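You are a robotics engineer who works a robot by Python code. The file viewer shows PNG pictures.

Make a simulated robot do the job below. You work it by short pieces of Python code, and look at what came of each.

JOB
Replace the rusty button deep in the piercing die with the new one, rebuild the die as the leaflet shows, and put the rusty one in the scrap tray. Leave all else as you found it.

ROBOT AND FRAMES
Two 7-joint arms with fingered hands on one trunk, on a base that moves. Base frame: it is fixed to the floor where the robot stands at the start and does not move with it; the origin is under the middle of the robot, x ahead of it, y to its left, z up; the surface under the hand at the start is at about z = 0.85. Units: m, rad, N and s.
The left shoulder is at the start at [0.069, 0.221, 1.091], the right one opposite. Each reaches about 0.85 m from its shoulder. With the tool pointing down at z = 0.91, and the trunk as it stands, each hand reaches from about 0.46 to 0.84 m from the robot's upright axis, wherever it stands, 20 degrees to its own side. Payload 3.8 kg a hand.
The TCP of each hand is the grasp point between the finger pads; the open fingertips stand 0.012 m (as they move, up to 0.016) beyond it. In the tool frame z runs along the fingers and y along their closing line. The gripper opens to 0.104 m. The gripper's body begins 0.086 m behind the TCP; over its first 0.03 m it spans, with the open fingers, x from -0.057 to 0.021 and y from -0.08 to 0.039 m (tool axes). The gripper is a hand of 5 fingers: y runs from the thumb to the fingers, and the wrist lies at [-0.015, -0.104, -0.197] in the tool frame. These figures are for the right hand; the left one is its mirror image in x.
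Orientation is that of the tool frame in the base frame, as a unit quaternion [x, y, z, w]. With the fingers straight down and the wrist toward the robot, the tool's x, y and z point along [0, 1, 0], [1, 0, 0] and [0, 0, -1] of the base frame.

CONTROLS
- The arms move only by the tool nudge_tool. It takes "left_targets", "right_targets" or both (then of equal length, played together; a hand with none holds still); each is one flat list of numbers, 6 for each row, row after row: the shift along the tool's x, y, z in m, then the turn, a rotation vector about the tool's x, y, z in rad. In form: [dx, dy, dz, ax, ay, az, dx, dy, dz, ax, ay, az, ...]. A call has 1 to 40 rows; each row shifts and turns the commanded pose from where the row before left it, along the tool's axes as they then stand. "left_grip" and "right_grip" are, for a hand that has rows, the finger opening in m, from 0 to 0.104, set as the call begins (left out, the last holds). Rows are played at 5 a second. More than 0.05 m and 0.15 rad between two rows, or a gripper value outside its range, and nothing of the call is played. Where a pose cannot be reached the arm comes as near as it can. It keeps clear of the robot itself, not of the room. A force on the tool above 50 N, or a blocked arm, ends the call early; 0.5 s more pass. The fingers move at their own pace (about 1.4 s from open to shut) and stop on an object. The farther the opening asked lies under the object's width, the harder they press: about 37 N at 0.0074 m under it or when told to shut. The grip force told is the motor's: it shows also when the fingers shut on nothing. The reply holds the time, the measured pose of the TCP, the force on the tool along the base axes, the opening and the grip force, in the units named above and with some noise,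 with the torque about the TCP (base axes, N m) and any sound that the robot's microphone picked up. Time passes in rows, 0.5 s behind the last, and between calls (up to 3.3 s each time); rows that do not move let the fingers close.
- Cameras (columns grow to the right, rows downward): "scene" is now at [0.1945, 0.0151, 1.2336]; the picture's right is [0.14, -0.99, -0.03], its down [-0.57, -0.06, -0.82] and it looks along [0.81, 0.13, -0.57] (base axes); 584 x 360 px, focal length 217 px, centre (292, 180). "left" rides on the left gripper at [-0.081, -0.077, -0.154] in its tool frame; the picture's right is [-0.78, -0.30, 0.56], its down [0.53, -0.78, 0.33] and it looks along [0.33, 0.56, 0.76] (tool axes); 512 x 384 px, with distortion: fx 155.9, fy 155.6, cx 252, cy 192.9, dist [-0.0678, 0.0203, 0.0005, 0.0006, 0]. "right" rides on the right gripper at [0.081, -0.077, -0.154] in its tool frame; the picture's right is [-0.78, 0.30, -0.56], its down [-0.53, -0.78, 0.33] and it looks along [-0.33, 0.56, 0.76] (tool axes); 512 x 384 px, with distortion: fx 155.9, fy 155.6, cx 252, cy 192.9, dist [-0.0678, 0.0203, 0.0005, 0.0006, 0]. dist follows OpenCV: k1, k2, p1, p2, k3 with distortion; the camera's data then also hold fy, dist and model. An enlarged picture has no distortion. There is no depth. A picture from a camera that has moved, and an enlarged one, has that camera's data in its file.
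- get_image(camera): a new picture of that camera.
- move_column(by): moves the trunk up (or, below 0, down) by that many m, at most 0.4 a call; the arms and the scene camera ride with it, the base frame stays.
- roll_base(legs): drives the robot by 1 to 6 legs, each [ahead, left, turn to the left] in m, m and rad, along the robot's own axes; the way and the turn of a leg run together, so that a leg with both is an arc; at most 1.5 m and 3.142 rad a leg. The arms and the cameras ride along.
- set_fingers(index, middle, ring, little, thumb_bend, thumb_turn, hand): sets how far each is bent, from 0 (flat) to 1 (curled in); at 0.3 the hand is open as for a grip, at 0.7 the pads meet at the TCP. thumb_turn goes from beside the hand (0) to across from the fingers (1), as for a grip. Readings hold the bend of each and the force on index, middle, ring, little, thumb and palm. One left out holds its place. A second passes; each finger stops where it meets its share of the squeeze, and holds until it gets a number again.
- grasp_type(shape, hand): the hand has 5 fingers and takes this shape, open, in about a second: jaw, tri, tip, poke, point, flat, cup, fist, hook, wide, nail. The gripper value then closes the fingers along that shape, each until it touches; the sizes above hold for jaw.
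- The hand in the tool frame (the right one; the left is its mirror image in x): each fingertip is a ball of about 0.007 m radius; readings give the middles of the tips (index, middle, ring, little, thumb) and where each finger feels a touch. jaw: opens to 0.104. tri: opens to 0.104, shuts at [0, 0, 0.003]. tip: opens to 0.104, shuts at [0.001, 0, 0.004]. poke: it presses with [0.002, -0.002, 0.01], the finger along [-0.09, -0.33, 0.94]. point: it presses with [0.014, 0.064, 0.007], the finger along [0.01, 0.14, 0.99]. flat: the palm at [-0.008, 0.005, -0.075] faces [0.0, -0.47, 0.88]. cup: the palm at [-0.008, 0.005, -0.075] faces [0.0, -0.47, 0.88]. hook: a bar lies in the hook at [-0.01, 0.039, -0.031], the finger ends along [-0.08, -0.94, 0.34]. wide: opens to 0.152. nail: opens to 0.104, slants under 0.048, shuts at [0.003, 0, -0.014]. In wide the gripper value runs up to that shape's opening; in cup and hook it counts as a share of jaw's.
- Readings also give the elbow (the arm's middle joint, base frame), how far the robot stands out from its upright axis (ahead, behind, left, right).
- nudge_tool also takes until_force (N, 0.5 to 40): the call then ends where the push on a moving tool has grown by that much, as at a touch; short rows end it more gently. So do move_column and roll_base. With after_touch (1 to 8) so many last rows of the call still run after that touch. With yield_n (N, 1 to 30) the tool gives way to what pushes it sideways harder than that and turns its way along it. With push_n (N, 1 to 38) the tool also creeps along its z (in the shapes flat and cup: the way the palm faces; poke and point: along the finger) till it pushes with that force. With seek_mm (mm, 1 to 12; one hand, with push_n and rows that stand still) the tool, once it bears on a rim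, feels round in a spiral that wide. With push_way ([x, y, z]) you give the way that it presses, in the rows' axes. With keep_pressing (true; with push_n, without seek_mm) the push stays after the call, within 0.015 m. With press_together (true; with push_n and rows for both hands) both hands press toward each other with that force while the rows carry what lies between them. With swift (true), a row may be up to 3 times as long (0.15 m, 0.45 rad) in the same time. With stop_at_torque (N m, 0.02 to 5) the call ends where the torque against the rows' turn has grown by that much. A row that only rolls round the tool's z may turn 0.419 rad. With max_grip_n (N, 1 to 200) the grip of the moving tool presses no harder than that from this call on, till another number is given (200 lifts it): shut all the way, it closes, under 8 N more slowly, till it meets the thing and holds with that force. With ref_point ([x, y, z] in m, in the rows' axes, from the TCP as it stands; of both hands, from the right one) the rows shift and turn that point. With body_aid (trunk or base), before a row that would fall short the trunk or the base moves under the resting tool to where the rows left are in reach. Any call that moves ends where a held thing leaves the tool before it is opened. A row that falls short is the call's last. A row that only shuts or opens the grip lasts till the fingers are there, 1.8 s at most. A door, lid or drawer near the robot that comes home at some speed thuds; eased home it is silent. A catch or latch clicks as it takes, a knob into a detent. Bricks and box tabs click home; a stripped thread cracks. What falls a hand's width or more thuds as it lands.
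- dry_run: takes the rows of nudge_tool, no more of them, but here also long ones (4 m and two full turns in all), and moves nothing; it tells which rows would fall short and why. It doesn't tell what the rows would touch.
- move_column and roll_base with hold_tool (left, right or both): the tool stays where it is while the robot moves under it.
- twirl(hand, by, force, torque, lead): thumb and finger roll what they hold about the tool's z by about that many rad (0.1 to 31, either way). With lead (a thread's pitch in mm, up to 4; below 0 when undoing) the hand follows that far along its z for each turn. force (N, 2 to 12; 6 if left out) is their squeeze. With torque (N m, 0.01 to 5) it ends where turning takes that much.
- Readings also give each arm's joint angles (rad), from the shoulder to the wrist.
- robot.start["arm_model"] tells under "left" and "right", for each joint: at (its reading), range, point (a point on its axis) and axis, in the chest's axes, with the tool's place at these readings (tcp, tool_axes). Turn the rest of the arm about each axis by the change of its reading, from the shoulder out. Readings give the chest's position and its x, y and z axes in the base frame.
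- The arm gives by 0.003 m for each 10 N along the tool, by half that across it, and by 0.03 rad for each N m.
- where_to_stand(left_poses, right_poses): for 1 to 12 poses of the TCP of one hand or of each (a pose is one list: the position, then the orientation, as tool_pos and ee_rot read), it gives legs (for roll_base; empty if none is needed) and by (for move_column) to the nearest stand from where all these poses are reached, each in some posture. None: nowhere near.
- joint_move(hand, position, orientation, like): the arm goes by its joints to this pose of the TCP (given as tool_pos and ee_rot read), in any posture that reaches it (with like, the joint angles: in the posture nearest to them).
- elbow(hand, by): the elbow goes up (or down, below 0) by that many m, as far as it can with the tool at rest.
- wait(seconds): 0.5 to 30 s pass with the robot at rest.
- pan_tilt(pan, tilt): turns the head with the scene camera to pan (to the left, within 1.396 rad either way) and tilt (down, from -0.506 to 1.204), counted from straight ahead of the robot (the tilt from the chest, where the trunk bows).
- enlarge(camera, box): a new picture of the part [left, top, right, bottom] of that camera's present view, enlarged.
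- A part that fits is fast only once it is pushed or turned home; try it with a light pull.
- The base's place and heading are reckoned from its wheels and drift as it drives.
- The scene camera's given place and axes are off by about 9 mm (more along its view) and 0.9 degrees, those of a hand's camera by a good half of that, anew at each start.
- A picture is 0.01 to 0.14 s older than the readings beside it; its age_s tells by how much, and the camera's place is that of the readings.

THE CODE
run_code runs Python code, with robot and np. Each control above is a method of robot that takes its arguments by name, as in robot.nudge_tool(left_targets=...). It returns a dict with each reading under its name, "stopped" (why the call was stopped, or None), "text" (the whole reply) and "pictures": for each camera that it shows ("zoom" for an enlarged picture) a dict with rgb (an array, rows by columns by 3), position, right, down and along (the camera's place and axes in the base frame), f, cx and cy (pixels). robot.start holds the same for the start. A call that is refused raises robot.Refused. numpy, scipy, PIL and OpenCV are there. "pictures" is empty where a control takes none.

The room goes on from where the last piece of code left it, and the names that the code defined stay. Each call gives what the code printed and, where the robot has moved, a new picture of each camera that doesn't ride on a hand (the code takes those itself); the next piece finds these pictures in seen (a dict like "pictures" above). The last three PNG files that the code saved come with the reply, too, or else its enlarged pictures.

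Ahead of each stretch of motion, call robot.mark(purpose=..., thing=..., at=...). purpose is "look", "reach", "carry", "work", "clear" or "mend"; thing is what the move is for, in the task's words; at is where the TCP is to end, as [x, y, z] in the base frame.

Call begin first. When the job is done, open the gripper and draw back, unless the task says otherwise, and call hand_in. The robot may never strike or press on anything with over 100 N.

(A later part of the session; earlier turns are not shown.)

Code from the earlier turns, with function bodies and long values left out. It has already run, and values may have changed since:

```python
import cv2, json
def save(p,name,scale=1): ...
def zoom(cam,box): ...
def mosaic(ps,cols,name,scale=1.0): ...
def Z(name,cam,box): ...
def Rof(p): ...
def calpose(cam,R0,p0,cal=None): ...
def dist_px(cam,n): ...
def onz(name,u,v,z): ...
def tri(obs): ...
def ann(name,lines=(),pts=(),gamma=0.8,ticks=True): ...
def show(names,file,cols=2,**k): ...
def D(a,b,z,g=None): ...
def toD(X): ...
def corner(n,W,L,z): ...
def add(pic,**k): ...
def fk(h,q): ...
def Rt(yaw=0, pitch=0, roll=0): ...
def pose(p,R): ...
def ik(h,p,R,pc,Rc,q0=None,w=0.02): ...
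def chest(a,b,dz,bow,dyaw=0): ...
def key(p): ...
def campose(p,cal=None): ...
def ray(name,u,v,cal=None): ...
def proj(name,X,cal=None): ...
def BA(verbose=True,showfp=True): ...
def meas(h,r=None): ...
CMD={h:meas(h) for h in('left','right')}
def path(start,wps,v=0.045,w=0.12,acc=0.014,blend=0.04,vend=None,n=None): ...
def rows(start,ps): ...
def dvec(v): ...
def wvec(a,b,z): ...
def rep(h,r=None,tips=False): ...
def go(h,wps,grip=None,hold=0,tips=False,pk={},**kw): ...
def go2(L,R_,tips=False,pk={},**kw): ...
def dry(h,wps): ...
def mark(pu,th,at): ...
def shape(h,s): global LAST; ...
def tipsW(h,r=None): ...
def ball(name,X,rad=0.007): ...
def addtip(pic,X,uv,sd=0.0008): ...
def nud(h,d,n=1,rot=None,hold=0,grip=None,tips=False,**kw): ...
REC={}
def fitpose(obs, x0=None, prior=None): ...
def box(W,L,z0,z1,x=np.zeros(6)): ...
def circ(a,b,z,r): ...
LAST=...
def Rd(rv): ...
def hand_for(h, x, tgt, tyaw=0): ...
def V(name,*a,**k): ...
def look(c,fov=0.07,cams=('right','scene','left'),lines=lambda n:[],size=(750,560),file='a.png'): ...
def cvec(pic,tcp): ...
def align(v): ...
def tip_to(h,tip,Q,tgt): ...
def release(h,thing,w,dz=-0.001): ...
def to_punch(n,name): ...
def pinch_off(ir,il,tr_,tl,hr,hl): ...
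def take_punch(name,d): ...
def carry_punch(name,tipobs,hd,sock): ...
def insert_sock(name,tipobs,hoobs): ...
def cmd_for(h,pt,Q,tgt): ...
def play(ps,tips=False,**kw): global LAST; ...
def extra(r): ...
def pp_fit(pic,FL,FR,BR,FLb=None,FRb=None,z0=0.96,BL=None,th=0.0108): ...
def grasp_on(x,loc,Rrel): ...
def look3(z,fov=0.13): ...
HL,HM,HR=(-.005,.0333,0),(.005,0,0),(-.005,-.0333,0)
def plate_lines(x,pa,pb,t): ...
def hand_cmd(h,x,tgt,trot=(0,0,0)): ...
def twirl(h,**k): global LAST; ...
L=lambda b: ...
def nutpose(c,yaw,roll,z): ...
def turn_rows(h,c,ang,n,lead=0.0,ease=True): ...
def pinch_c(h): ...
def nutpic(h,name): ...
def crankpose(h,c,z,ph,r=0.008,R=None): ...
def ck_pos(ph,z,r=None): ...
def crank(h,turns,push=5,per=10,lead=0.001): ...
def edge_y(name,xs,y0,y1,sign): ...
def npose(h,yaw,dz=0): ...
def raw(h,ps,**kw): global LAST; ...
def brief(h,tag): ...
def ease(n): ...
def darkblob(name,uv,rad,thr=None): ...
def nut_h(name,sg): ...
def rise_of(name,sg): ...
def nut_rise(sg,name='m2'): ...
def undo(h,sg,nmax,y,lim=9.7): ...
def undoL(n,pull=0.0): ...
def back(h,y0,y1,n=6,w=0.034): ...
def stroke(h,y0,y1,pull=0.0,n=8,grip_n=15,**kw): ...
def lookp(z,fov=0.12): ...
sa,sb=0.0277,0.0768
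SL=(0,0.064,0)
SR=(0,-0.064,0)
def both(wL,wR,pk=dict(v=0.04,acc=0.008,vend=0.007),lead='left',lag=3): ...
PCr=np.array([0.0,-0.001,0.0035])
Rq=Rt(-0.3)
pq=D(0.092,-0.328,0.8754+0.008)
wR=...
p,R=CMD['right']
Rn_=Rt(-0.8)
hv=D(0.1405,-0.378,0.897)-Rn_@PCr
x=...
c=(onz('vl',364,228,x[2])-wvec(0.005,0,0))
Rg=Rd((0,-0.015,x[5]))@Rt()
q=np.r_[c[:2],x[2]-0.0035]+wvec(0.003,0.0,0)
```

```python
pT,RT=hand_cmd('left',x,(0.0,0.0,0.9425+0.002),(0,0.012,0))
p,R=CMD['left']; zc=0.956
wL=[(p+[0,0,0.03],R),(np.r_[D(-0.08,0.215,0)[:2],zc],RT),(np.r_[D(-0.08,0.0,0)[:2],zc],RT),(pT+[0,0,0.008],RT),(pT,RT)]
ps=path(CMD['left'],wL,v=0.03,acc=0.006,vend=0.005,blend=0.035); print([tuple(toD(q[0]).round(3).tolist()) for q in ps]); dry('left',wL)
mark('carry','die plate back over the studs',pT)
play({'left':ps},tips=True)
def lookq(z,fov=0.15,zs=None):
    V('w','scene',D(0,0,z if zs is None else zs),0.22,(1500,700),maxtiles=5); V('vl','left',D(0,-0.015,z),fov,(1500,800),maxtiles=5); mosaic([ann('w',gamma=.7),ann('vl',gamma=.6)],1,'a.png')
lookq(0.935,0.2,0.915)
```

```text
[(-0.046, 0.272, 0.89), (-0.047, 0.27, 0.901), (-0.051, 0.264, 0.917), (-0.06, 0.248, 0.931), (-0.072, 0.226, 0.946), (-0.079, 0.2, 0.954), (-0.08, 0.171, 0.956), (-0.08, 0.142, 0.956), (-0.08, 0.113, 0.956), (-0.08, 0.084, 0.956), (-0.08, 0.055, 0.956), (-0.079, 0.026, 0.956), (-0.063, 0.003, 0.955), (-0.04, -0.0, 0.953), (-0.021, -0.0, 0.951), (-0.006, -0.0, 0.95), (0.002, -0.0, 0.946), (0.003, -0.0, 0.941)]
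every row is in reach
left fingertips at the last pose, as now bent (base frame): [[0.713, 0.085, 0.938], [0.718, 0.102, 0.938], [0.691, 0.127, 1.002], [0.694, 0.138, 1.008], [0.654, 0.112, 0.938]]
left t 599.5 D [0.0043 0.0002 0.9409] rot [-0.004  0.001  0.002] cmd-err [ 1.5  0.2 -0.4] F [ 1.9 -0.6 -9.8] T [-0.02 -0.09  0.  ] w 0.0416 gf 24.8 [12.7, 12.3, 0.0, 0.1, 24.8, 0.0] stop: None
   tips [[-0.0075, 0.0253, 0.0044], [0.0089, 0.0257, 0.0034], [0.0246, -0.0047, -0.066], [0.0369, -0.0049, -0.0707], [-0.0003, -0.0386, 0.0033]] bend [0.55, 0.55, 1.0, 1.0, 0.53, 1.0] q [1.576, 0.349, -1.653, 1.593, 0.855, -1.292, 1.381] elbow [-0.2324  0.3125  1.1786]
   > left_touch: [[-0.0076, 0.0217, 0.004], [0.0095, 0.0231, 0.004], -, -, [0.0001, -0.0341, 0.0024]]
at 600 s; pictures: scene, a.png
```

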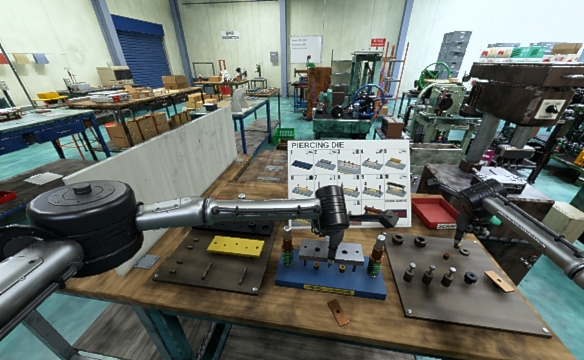

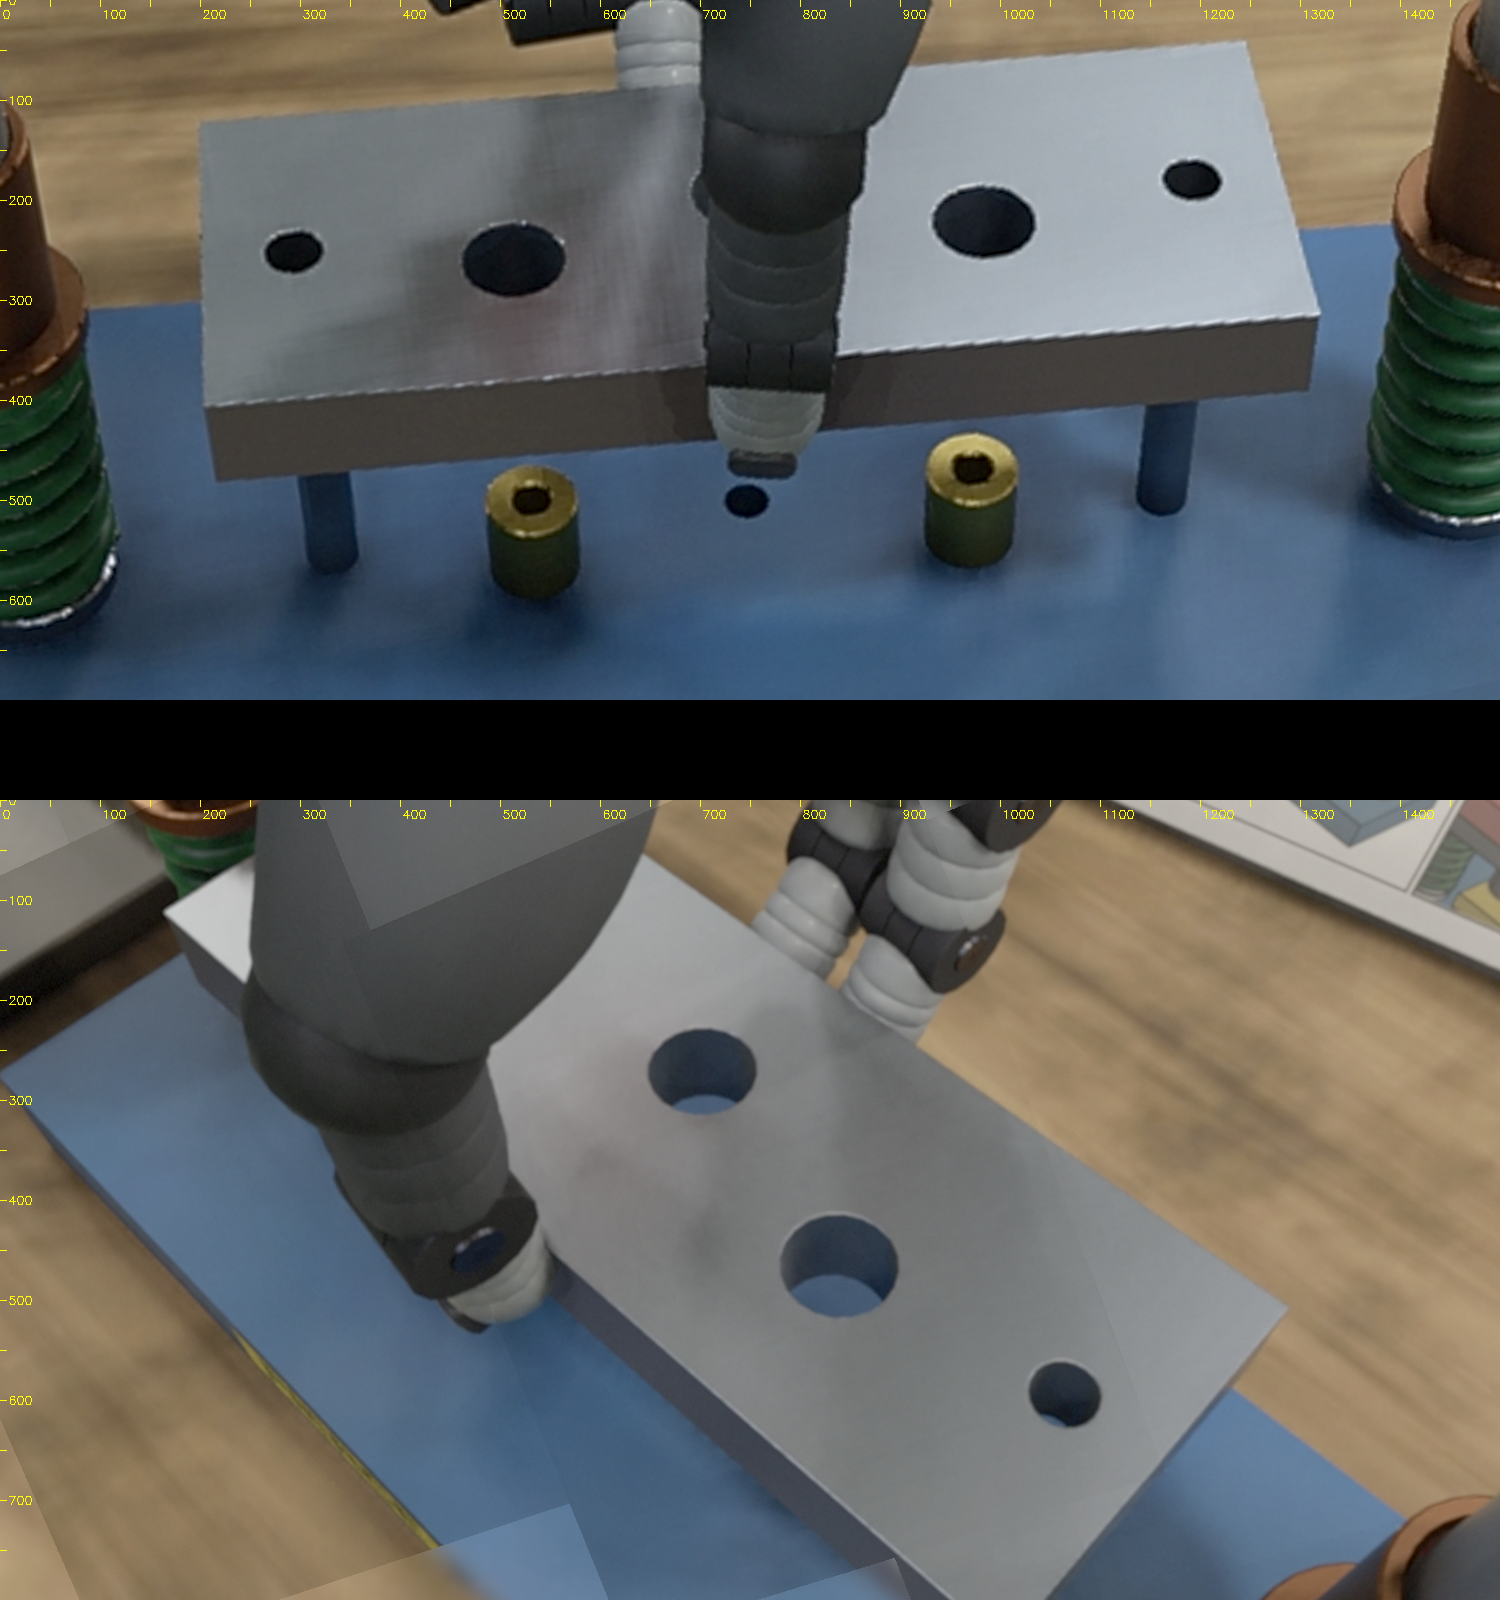

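```python
V('vp','left',D(0,-0.11,0.985),0.06,maxtiles=2); V('vq','left',D(-0.055,0.135,0.8743),0.06,maxtiles=2); V('vt','left',D(0.055,-0.135,0.8743),0.08,maxtiles=2)
bx=box(0.055,0.135,0.8743,0.85)
mosaic([ann('vp',lines=[circ(0,-.11,.9995,.0072),circ(0,-.11,.9665,.0117)],gamma=.6),ann('vq',lines=bx,gamma=.6),ann('vt',lines=bx,gamma=.6),cv2.resize(ann('w',lines=[circ(0,.064,.8743,.0038),circ(0,-.064,.8743,.0038),circ(.005,0,.8743,.003),circ(-.005,.0333,.8905,.007),circ(-.005,-.0333,.8905,.007)],gamma=.7)[280:700,200:1300],(750,286))],2,'a.png')
ow=[('w',(sa,sb,0),200,123),('w',(-sa,sb,0),204,407),('w',(-sa,-sb,0),1320,314),('w',(sa,-sb,0),1245,41),('w',HL,514,259),('w',HR,984,221),('w',SL,294,251),('w',SR,1192,179),('w',(-sa,sb,-.016),216,481),('w',(-sa,-sb,-.016),1310,390)]
ol=[('vl',HM,702,271),('vl',HR,839,465),('vl',SR,1065,593),('vl',(sa,-sb,0),1288,508),('vl',(-sa,sb,0),164,111)]
x1=fitpose(ow,[0,0,0.943,0,0,0]); x2=fitpose(ol,[0,0,0.943,0,0,0]); x=fitpose(ow+ol,[0,0,0.943,0,0,0])
```

```text
pose [ 0.0001  0.0005  0.9432 -0.0091  0.0048  0.0123] res [-0.4 -0.7  0.4 -1.8 -0.4 -1.   0.5 -0.6 -0.4  0.6  0.3  0.6 -0.7  0.8  0.8  0.4  0.9  1.2 -1.   0.6]
pose [ 0.0016  0.0003  0.9431 -0.0101  0.0203  0.0161] res [-0.1 -0.5  0.1 -0.7  0.3  0.6 -0.3  0.2  0.   0.4]
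pose [ 0.0016  0.0005  0.9421 -0.0043  0.0028  0.0182] res [-0.6 -2.3  2.7 -3.7 -2.5 -3.8 -3.3 -2.6  0.1 -1.3 -0.9 -1.7  0.1 -1.  -1.7 -1.9  2.5 -1.  -3.5 -2.6 -1.   3.2 -1.1  3.6 -2.4  4.2 -3.6  2.3  0.8  5.9]
at 600 s; pictures: a.png
```

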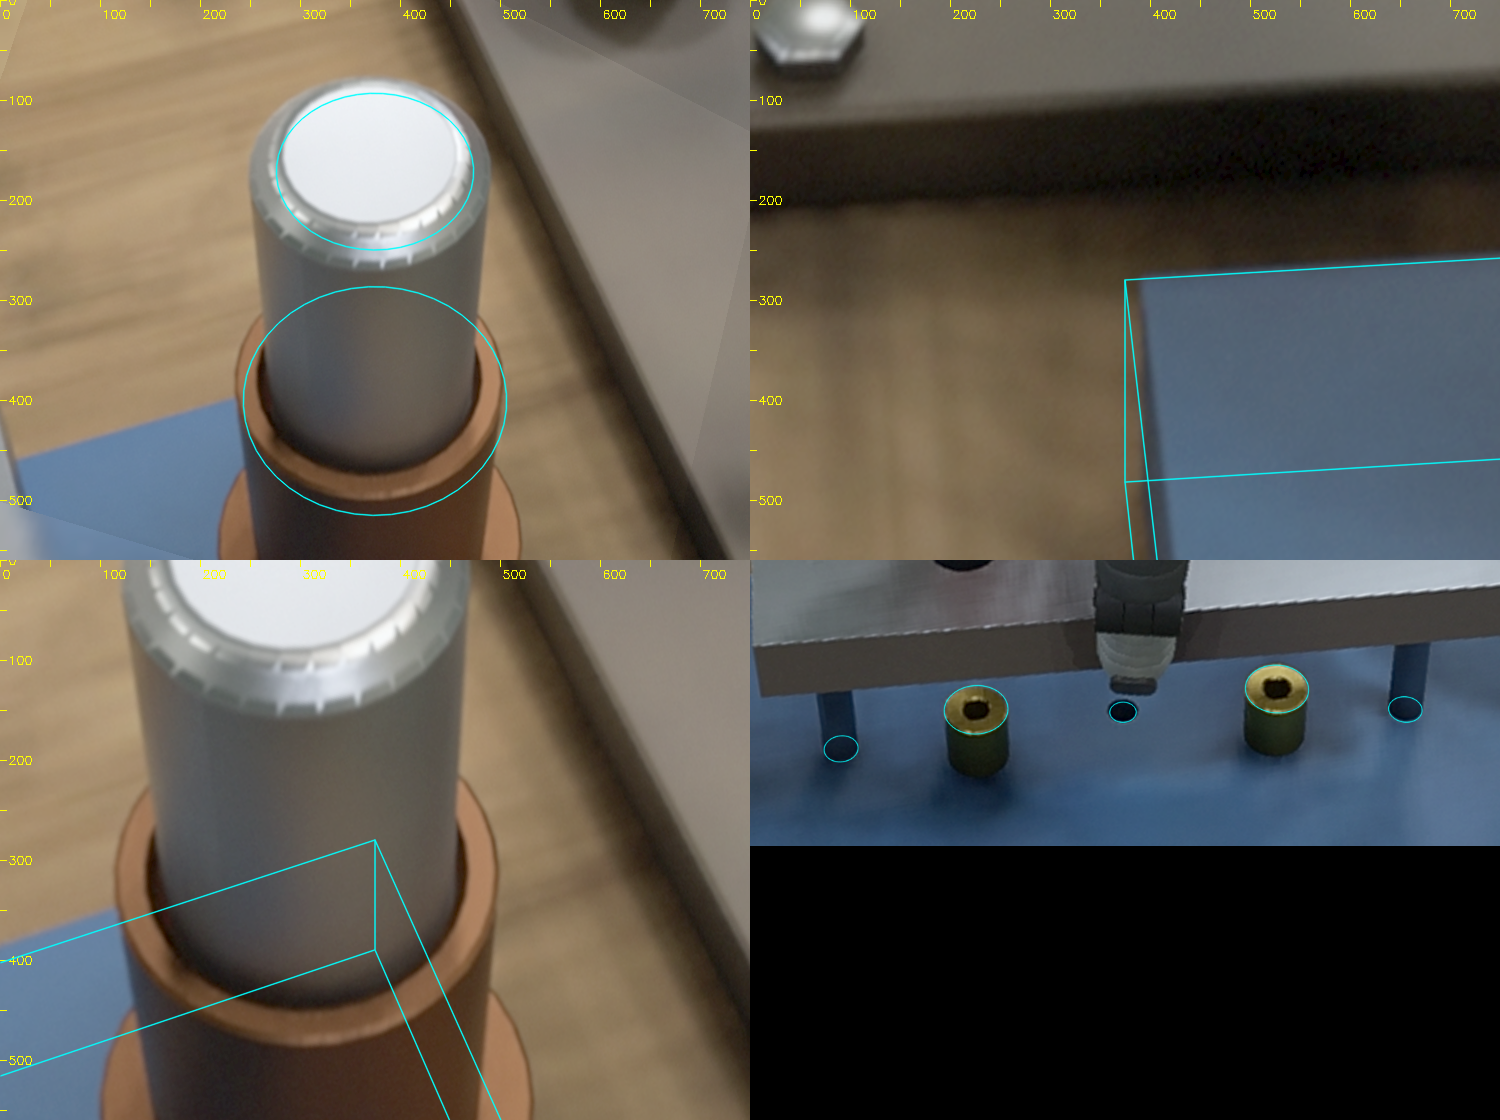

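```python
p,R=CMD['left']; Q=Rd((0.009,-0.005,-0.013)); q=p+wvec(-0.0002,-0.0005,-0.004)
mark('carry','die plate onto the studs',q+[0,0,-0.028])
go('left',[(q,Q@R),(q+[0,0,-0.028],Q@R)],pk=dict(v=0.004,acc=0.002,vend=0.004,blend=0.002),until_force=5,tips=True)
lookq(0.91,0.2,0.905)
```

```text
left t 602.0 D [ 0.0043 -0.0005  0.9081] rot [ 0.011 -0.008 -0.013] cmd-err [ 1.7  0.  -1.2] F [-0.4 -0.7 -9.9] T [-0.   -0.06  0.12] w 0.0413 gf 24.6 [12.9, 12.6, 0.0, 0.0, 25.1, 0.1] stop: None
   tips [[-0.0075, 0.0253, 0.0044], [0.0089, 0.0257, 0.0034], [0.0246, -0.0047, -0.066], [0.0369, -0.0049, -0.0707], [0.0004, -0.038, 0.0026]] bend [0.55, 0.55, 1.0, 1.0, 0.55, 1.0] q [1.546, 0.337, -1.698, 1.578, 0.806, -1.248, 1.401] elbow [-0.2331  0.3131  1.1632]
   > left_touch: [[-0.0078, 0.0214, 0.0039], [0.0093, 0.0212, 0.0046], -, -, [0.0008, -0.0341, 0.0027]]
at 602 s; pictures: scene, a.png
```

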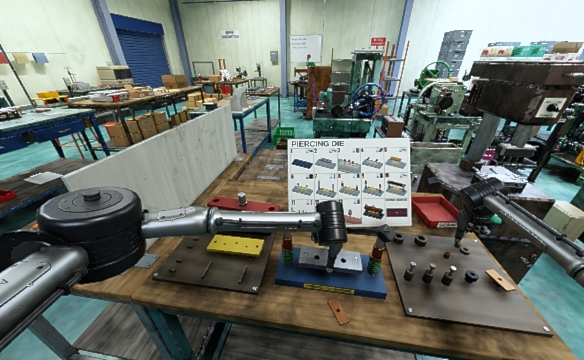

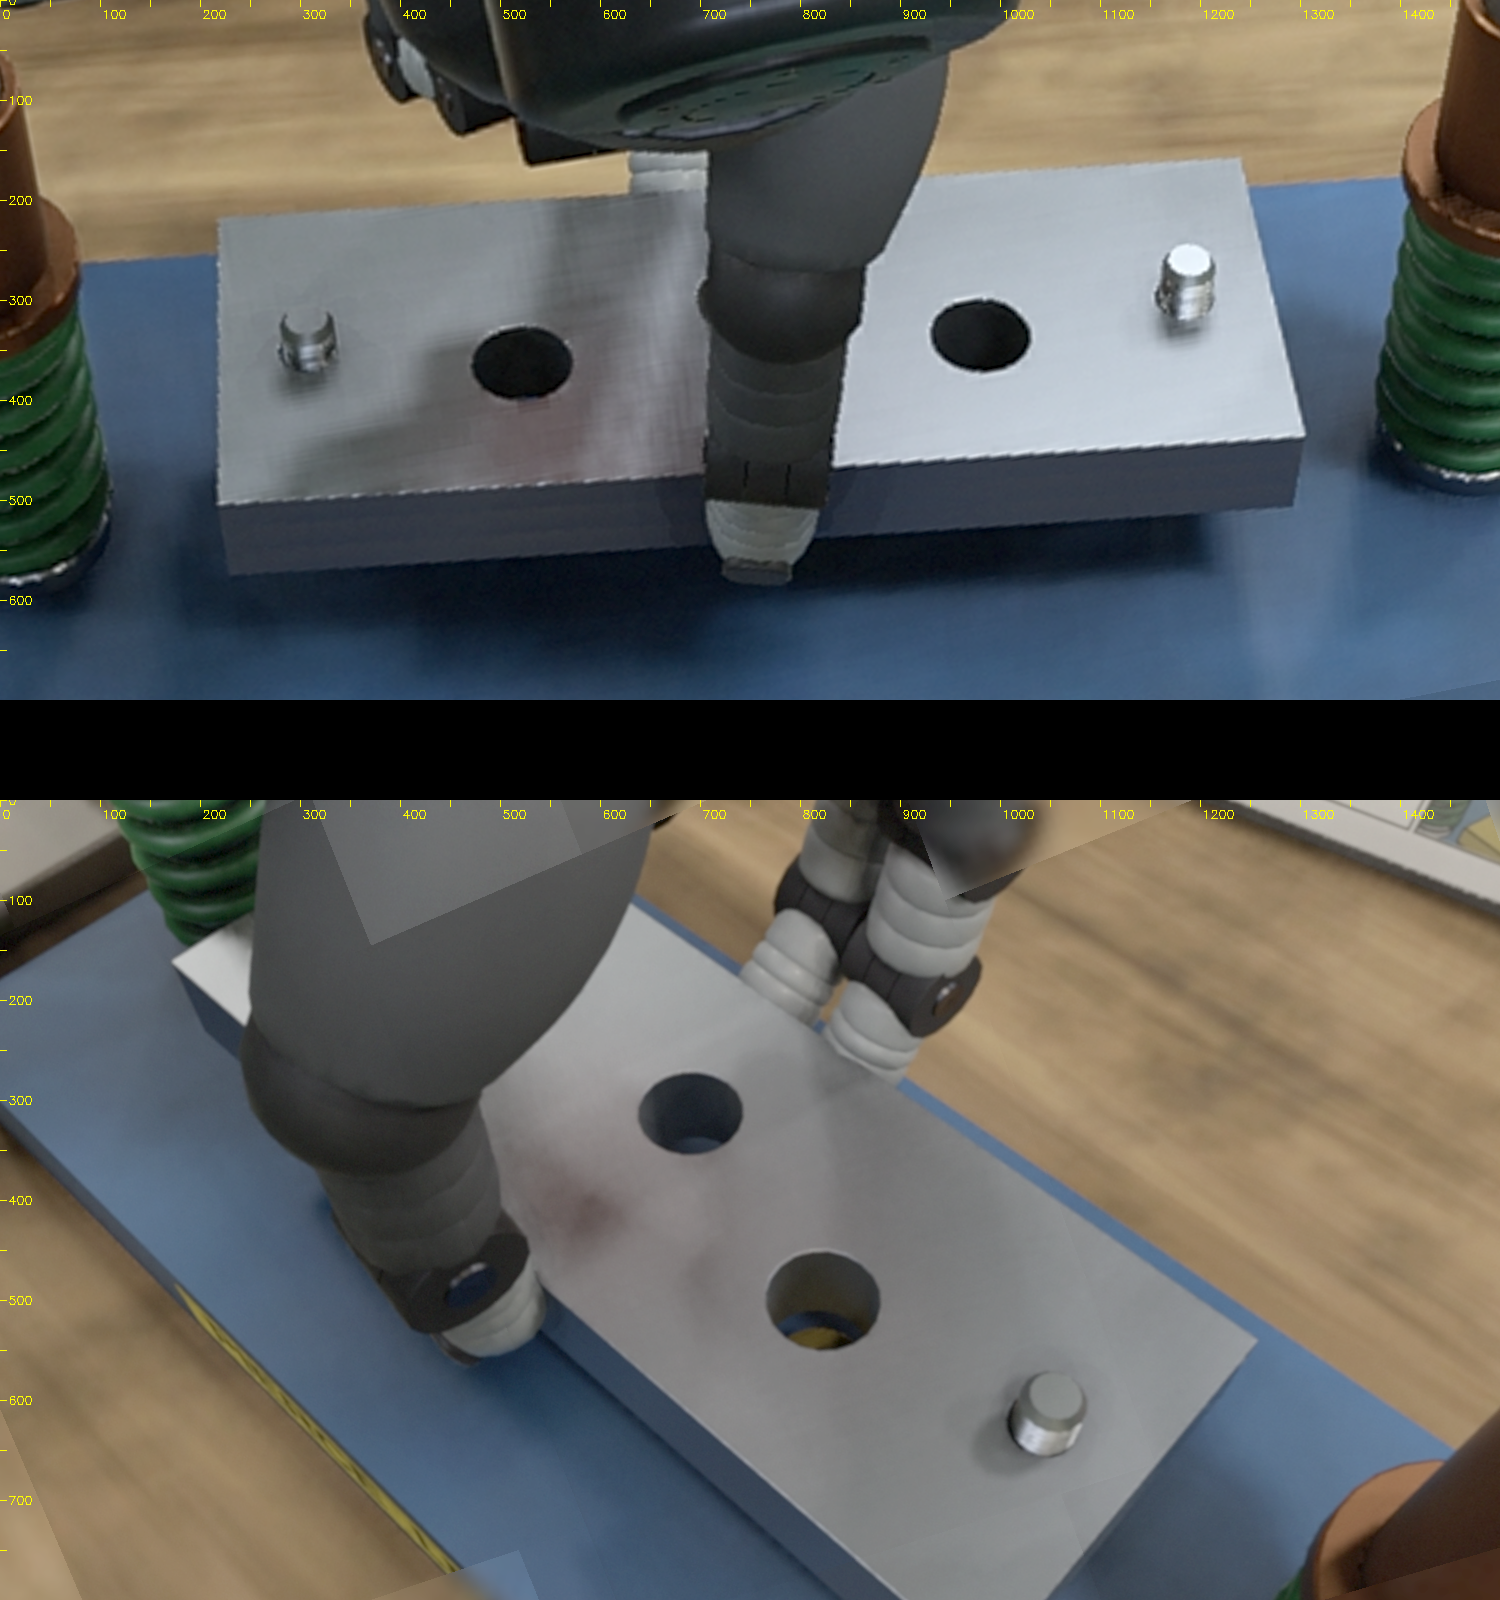

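```python
ow=[('w',(sa,sb,0),219,218),('w',(-sa,sb,0),217,504),('w',(-sa,-sb,0),1305,435),('w',(sa,-sb,0),1241,157),('w',HL,522,362),('w',HR,981,335),('w',(-sa,sb,-.016),229,575),('w',(-sa,-sb,-.016),1294,505)]
x=fitpose(ow,[0,0,0.9105,0,0,0],prior=[.05,.05,.001,.2,.2,.2])
print(fitpose([('vl',HM,690,312),('vl',HR,823,499),('vl',(sa,-sb,0),1257,540),('vl',(-sa,sb,0),172,161)],[0,0,0.9105,0,0,0],prior=[.05,.05,.001,.2,.2,.2]))
print('stud by left',toD(onz('vl',1052,595,0.918)),'by scene',toD(onz('w',1188,259,0.918)))
```

```text
pose [-0.0008  0.0002  0.9117 -0.     -0.0003 -0.0071] res [ 0.2 -0.2  1.  -0.6 -0.2 -0.9  0.2 -0.4 -0.4  1.2 -0.1 -0.3 -0.2  0.1 -0.4  1.2]
pose [ 0.0001  0.0011  0.9102 -0.001   0.0116 -0.0045] res [ 0.2  0.1 -0.2  0.   0.1 -0.1 -0.  -0.1]
[ 0.0001  0.0011  0.9102 -0.001   0.0116 -0.0045]
stud by left [-0.0003 -0.0627  0.918 ] by scene [ 0.0003 -0.0639  0.918 ]
at 602 s; pictures: none, as the robot has not moved
```

```python
p,R=CMD['left']; Q=Rd((0.0,-0.002,0.011)); q=p+wvec(0.0,-0.0001,-0.002)
mark('carry','die plate down over the buttons',q+[0,0,-0.019])
go('left',[(q,Q@R),(q+[0,0,-0.024],Q@R)],pk=dict(v=0.003,acc=0.0015,vend=0.003,blend=0.001),until_force=6,tips=True)
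lookq(0.895,0.2,0.895)
```

```text
left t 604.7 D [0.005  0.0023 0.8899] rot [ 0.01  -0.01  -0.004] cmd-err [2.4 2.9 6.6] F [ 0.9 -0.5 -5.7] T [ 0.02 -0.09  0.  ] w 0.0405 gf 25.0 [12.7, 12.6, 0.0, 0.0, 24.6, 0.0] stop: stopped in row 10 (left hand): the force on the tool changed by as much as was asked; the commanded pose now lies on the row's line, as far along as the tool got
   tips [[-0.0075, 0.0253, 0.0044], [0.0079, 0.0258, 0.0038], [0.0246, -0.0047, -0.066], [0.0369, -0.0049, -0.0707], [0.0006, -0.039, 0.0032]] bend [0.55, 0.55, 1.0, 1.0, 0.54, 1.0] q [1.511, 0.323, -1.719, 1.548, 0.77, -1.227, 1.426] elbow [-0.2328  0.3086  1.1539]
   > left_touch: [[-0.0075, 0.0225, 0.0039], [0.0079, 0.0222, 0.0044], -, -, [0.0001, -0.0335, 0.0031]]
at 605 s; pictures: scene, a.png
```

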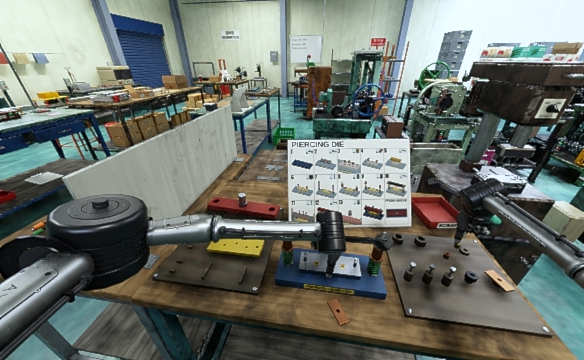

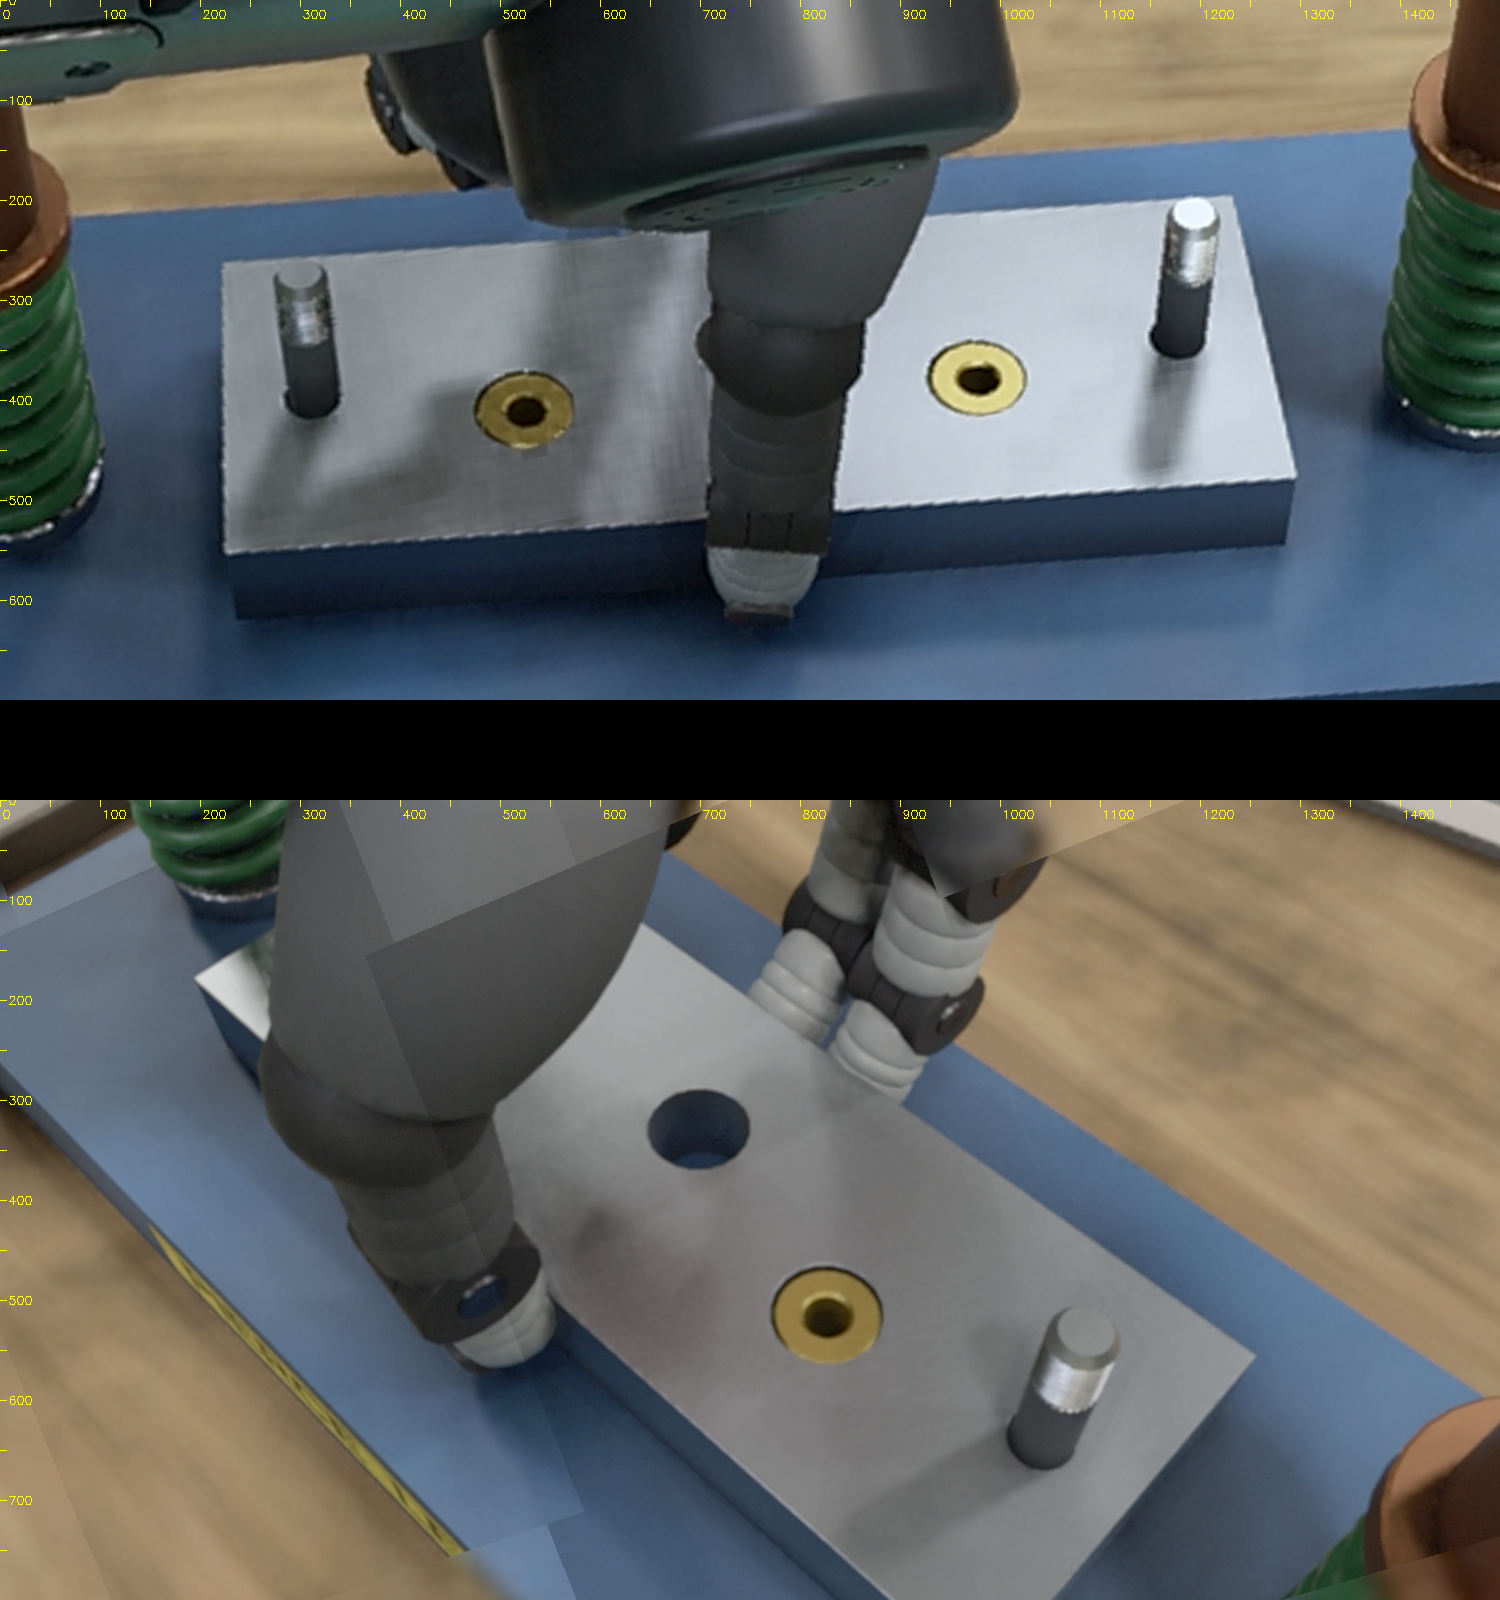

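```python
release('left','die plate',0.068,dz=-0.001)
p,R=CMD['left']; mark('clear','die plate',D(-0.02,0.32,1.03))
go('left',[(p+wvec(-0.002,0,0.06),R),(D(0,0.02,1.04),Rt(-0.05)),(D(-0.015,0.2,1.04),Rt(-0.3)),(D(-0.02,0.30,1.03),Rt(-0.4))],pk=dict(v=0.04,acc=0.01))
V('p2','right',D(0.14,-0.378,0.878),0.08,maxtiles=4); show(['p2'],'b.png',1,gamma=.6)
nb=onz('p2',*darkblob('p2',(380,287),40),0.877); print(toD(nb))
CMD['right']=meas('right'); p,R=CMD['right']
q=np.r_[nb[:2],0.8766]-R@np.array([0,-0.0018,0]); print(toD(q))
if np.linalg.norm((q-p)[:2])<0.005:
    mark('reach','new button',q)
    go('right',[(q+[0,0,0.01],R),(q,R)],pk=dict(v=0.007,acc=0.005,blend=0.005),until_force=2.5)
    V('p1','scene',D(0.14,-0.378,0.872),0.07,maxtiles=4); V('p2','right',D(0.14,-0.378,0.872),0.06,maxtiles=4); show(['p1','p2'],'a.png',2,gamma=.6)
```

```text
left t 605.5 D [0.0052 0.0011 0.8885] rot [ 0.01  -0.007 -0.004] cmd-err [ 0.1 -1.1 -0.4] F [-0.7 -0.  -0.8] T [ 0.01 -0.02  0.  ] w 0.0538 gf 0.1 [0.0, 0.0, 0.0, 0.0, 0.1, 0.0] stop: None
left t 609.8 D [-0.0218  0.2982  1.0287] rot [ 0.002 -0.001 -0.396] cmd-err [-1.8 -1.8 -1.3] F [ 1.2 -1.  -0.1] T [-0.01 -0.01  0.01] w 0.0685 gf 0.0 [0.0, 0.0, 0.1, 0.0, 0.1, 0.0] stop: None
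[ 0.1396 -0.3775  0.877 ]
[ 0.1409 -0.3788  0.8766]
right t 611.2 D [ 0.1398 -0.3767  0.8766] rot [ 0.002 -0.004 -0.804] cmd-err [-1.1  2.1 -0. ] F [0.4 0.5 0.3] T [0.01 0.01 0.03] w 0.0242 gf 0.0 [0.0, 0.1, 0.1, 0.0, 0.0, 0.0] stop: None
at 611 s; pictures: scene, b.png, a.png
```

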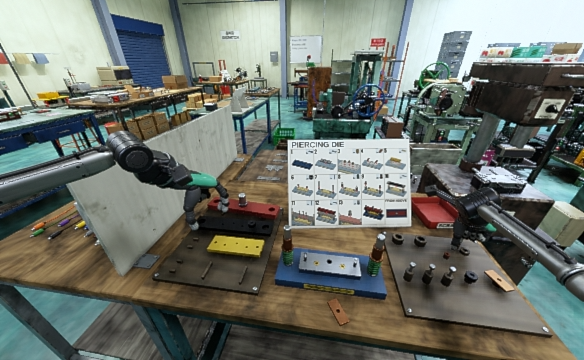

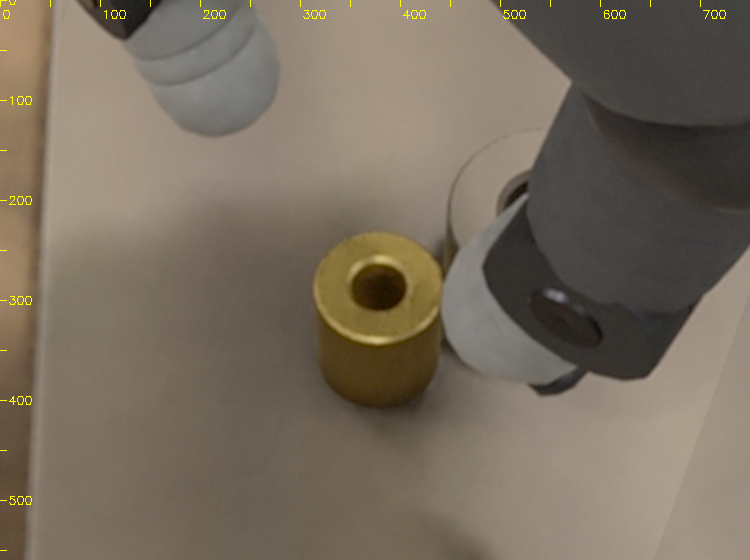

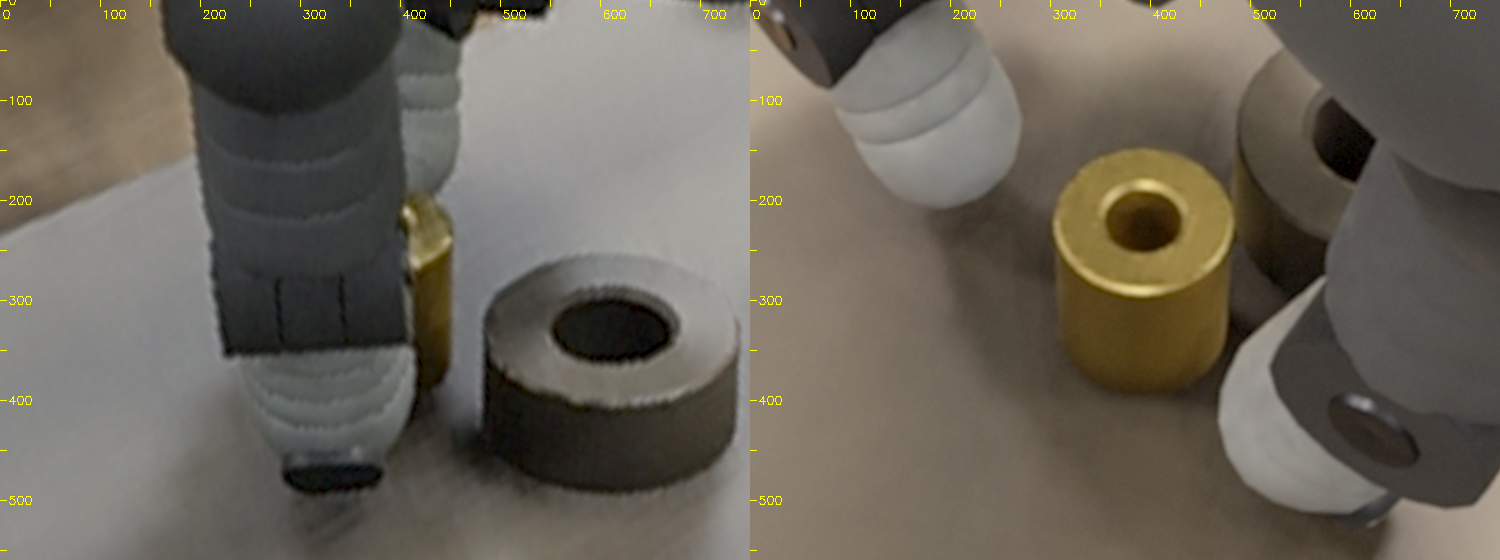

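```python
nb=onz('p2',393,219,0.877); p,R=meas('right'); loc=(nb-p)@R; print(loc)
d=dvec(R@np.array([0.5*(loc[0]-0.0018),0.7*(loc[1]+0.0018),0])); print(d)
mark('reach','new button',p+wvec(d[0],d[1],0))
nud('right',(d[0],d[1],0.0003),2)
V('p2','right',D(0.14,-0.378,0.872),0.06,maxtiles=4)
nud('right',(0,0,0),1,hold=3,grip=0.0,max_grip_n=4.5,tips=True)
REC['new_grasp']=meas('right')
V('p1','scene',D(0.14,-0.378,0.872),0.07,maxtiles=4); V('p3','right',D(0.14,-0.378,0.872),0.06,maxtiles=4); show(['p1','p3'],'a.png',2,gamma=.6)
```

```text
[-0.0035  0.0017 -0.0004]
[-0.0002 -0.0036 -0.    ]
right t 612.0 D [ 0.1413 -0.3813  0.8781] rot [ 0.002 -0.004 -0.804] cmd-err [1.  0.3 1.2] F [ 0.8 -0.6 -0.3] T [ 0.02  0.02 -0.01] w 0.0242 gf 0.1 [0.0, 0.1, 0.1, 0.0, 0.0, 0.1] stop: None
right t 613.7 D [ 0.1414 -0.3813  0.8783] rot [ 0.002 -0.004 -0.804] cmd-err [0.8 0.3 1. ] F [-0.4  0.2  0.6] T [ 0.01 -0.03  0.02] w 0.0049 gf 4.9 [6.4, 0.1, 0.0, 0.0, 6.4, 0.0] stop: None
   tips [[0.0012, 0.0102, 0.0052], [-0.0079, -0.003, -0.0542], [-0.0245, -0.0071, -0.0616], [-0.0359, -0.0068, -0.0675], [-0.0009, -0.0116, 0.0029]] bend [0.65, 0.98, 0.99, 1.0, 0.68, 1.0] q [1.192, 0.55, -0.937, 0.789, 0.485, -1.169, 1.045] elbow [-0.2691 -0.3295  1.1001]
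   > left_mean force: [0.03, 0.17, -0.03]
   > right_mean force: [-0.33, 0.2, 0.19]
   > right_touch: [[0.001, 0.0066, 0.0041], -, -, -, [-0.0009, -0.0072, 0.0034]]
at 614 s; pictures: scene, a.png
```

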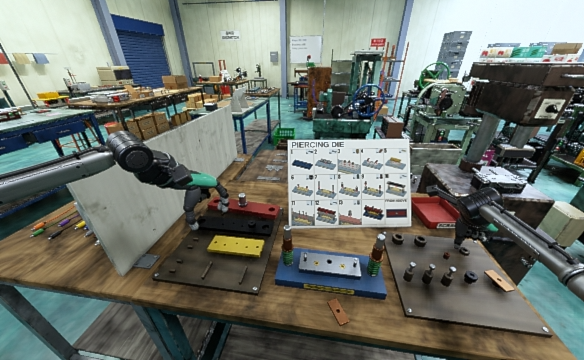

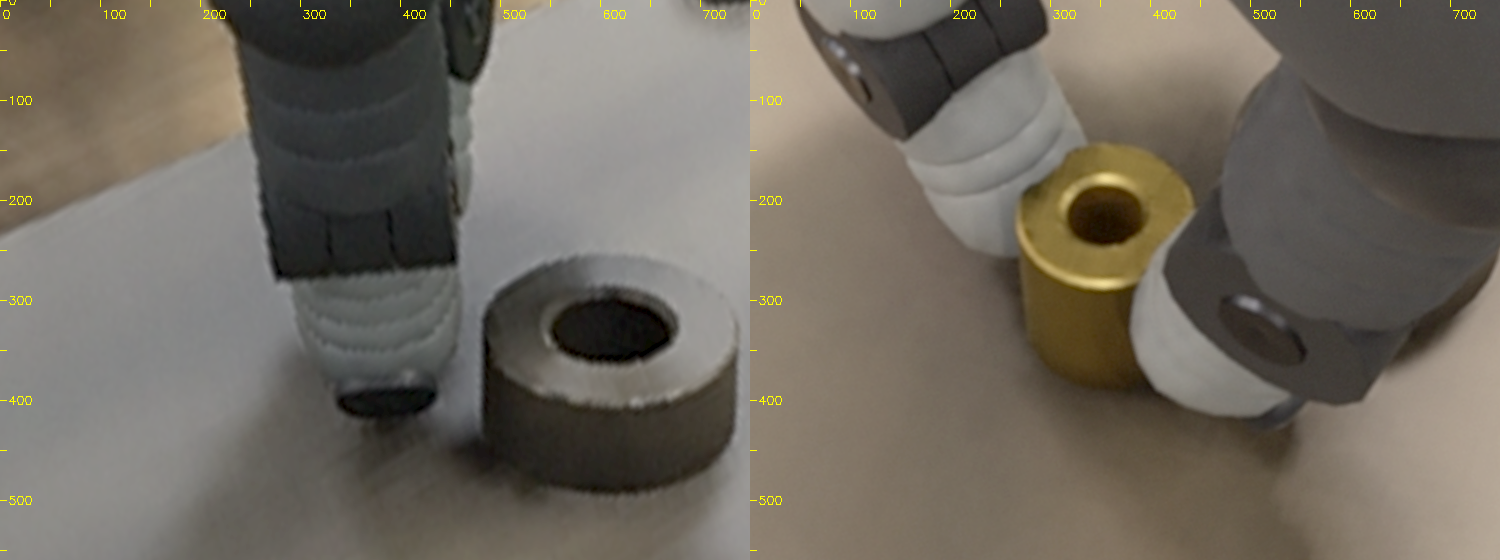

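```python
rep('right',tips=True)
look(D(0.1414,-0.3813,0.874),0.06,cams=('right','scene'))
```

```text
right t 613.7 D [ 0.1414 -0.3813  0.8783] rot [ 0.002 -0.004 -0.804] cmd-err [0.5 0.2 0.6] F [-0.4  0.2  0.6] T [ 0.01 -0.03  0.02] w 0.0049 gf 4.9 [6.4, 0.1, 0.0, 0.0, 6.4, 0.0] stop: None
   tips [[0.0012, 0.0102, 0.0052], [-0.0079, -0.003, -0.0542], [-0.0245, -0.0071, -0.0616], [-0.0359, -0.0068, -0.0675], [-0.0009, -0.0116, 0.0029]] bend [0.65, 0.98, 0.99, 1.0, 0.68, 1.0] q [1.192, 0.55, -0.937, 0.789, 0.485, -1.169, 1.045] elbow [-0.2691 -0.3295  1.1001]
at 614 s; pictures: a.png
```

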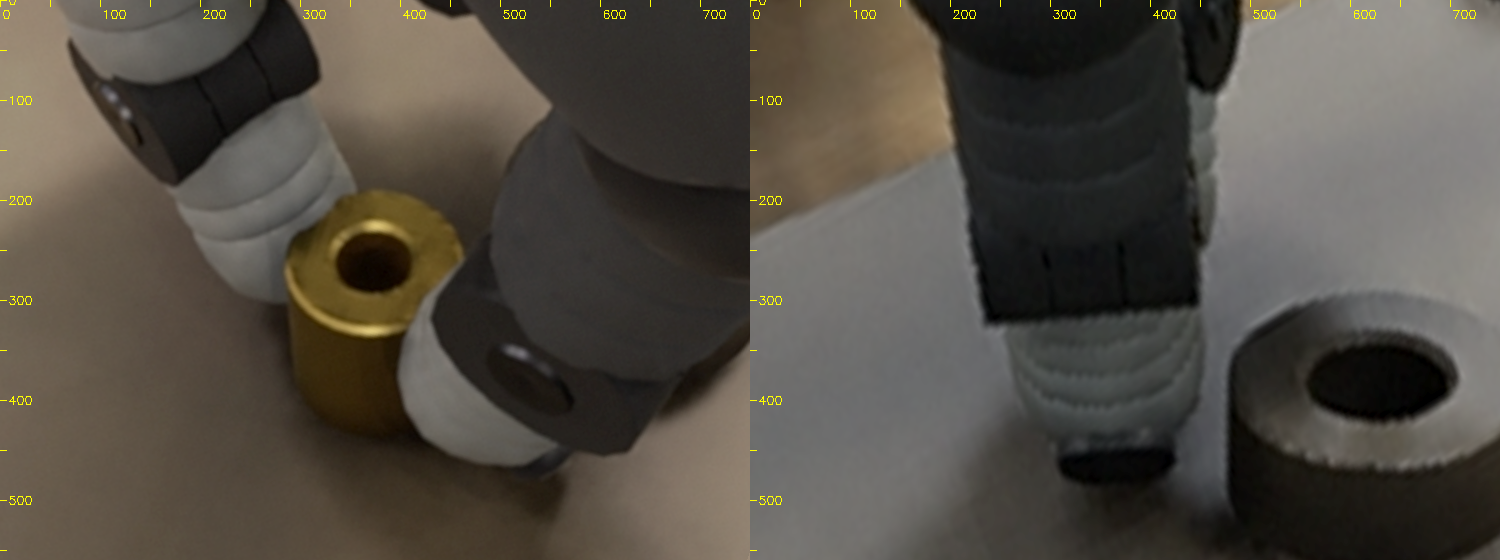

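```python
print([ (k,LAST[k]) for k in LAST if 'touch' in k])
mark('carry','new button to the middle hole of the die plate',D(0.005,0,0.893))
go('right',[(D(0.1414,-0.3813,0.895),Rt(-0.8)),(D(0.139,-0.376,0.908),Rt(-0.78))],pk=dict(v=0.01,acc=0.004,vend=0.005,blend=0.008),tips=True)
print([ (k,LAST[k]) for k in LAST if 'touch' in k])
p,R=meas('right'); look(p+[0,0,-0.006],0.06,cams=('right','scene'))
```

```text
[('right_touch', [[0.001, 0.0066, 0.0041], None, None, None, [-0.0009, -0.0072, 0.0034]])]
right t 615.0 D [ 0.1393 -0.3752  0.9094] rot [ 0.001 -0.006 -0.779] cmd-err [0.3 0.8 1.4] F [0.3 0.5 0.7] T [0.   0.   0.02] w 0.0025 gf 4.3 [6.2, 0.0, 0.0, 0.0, 6.2, 0.0] stop: None
   tips [[0.0012, 0.0102, 0.0052], [-0.0091, -0.003, -0.0567], [-0.0248, -0.0063, -0.0633], [-0.0364, -0.0063, -0.0679], [0.0008, -0.0119, 0.0047]] bend [0.65, 0.99, 1.0, 1.0, 0.69, 1.0] q [1.213, 0.583, -0.918, 0.876, 0.499, -1.243, 1.018] elbow [-0.2715 -0.3413  1.1067]
   > right_touch: [[0.0006, 0.0061, 0.006], -, -, -, [-0.0002, -0.0078, 0.0039]]
[('right_touch', [[0.0006, 0.0061, 0.006], None, None, None, [-0.0002, -0.0078, 0.0039]])]
at 615 s; pictures: scene, a.png
```

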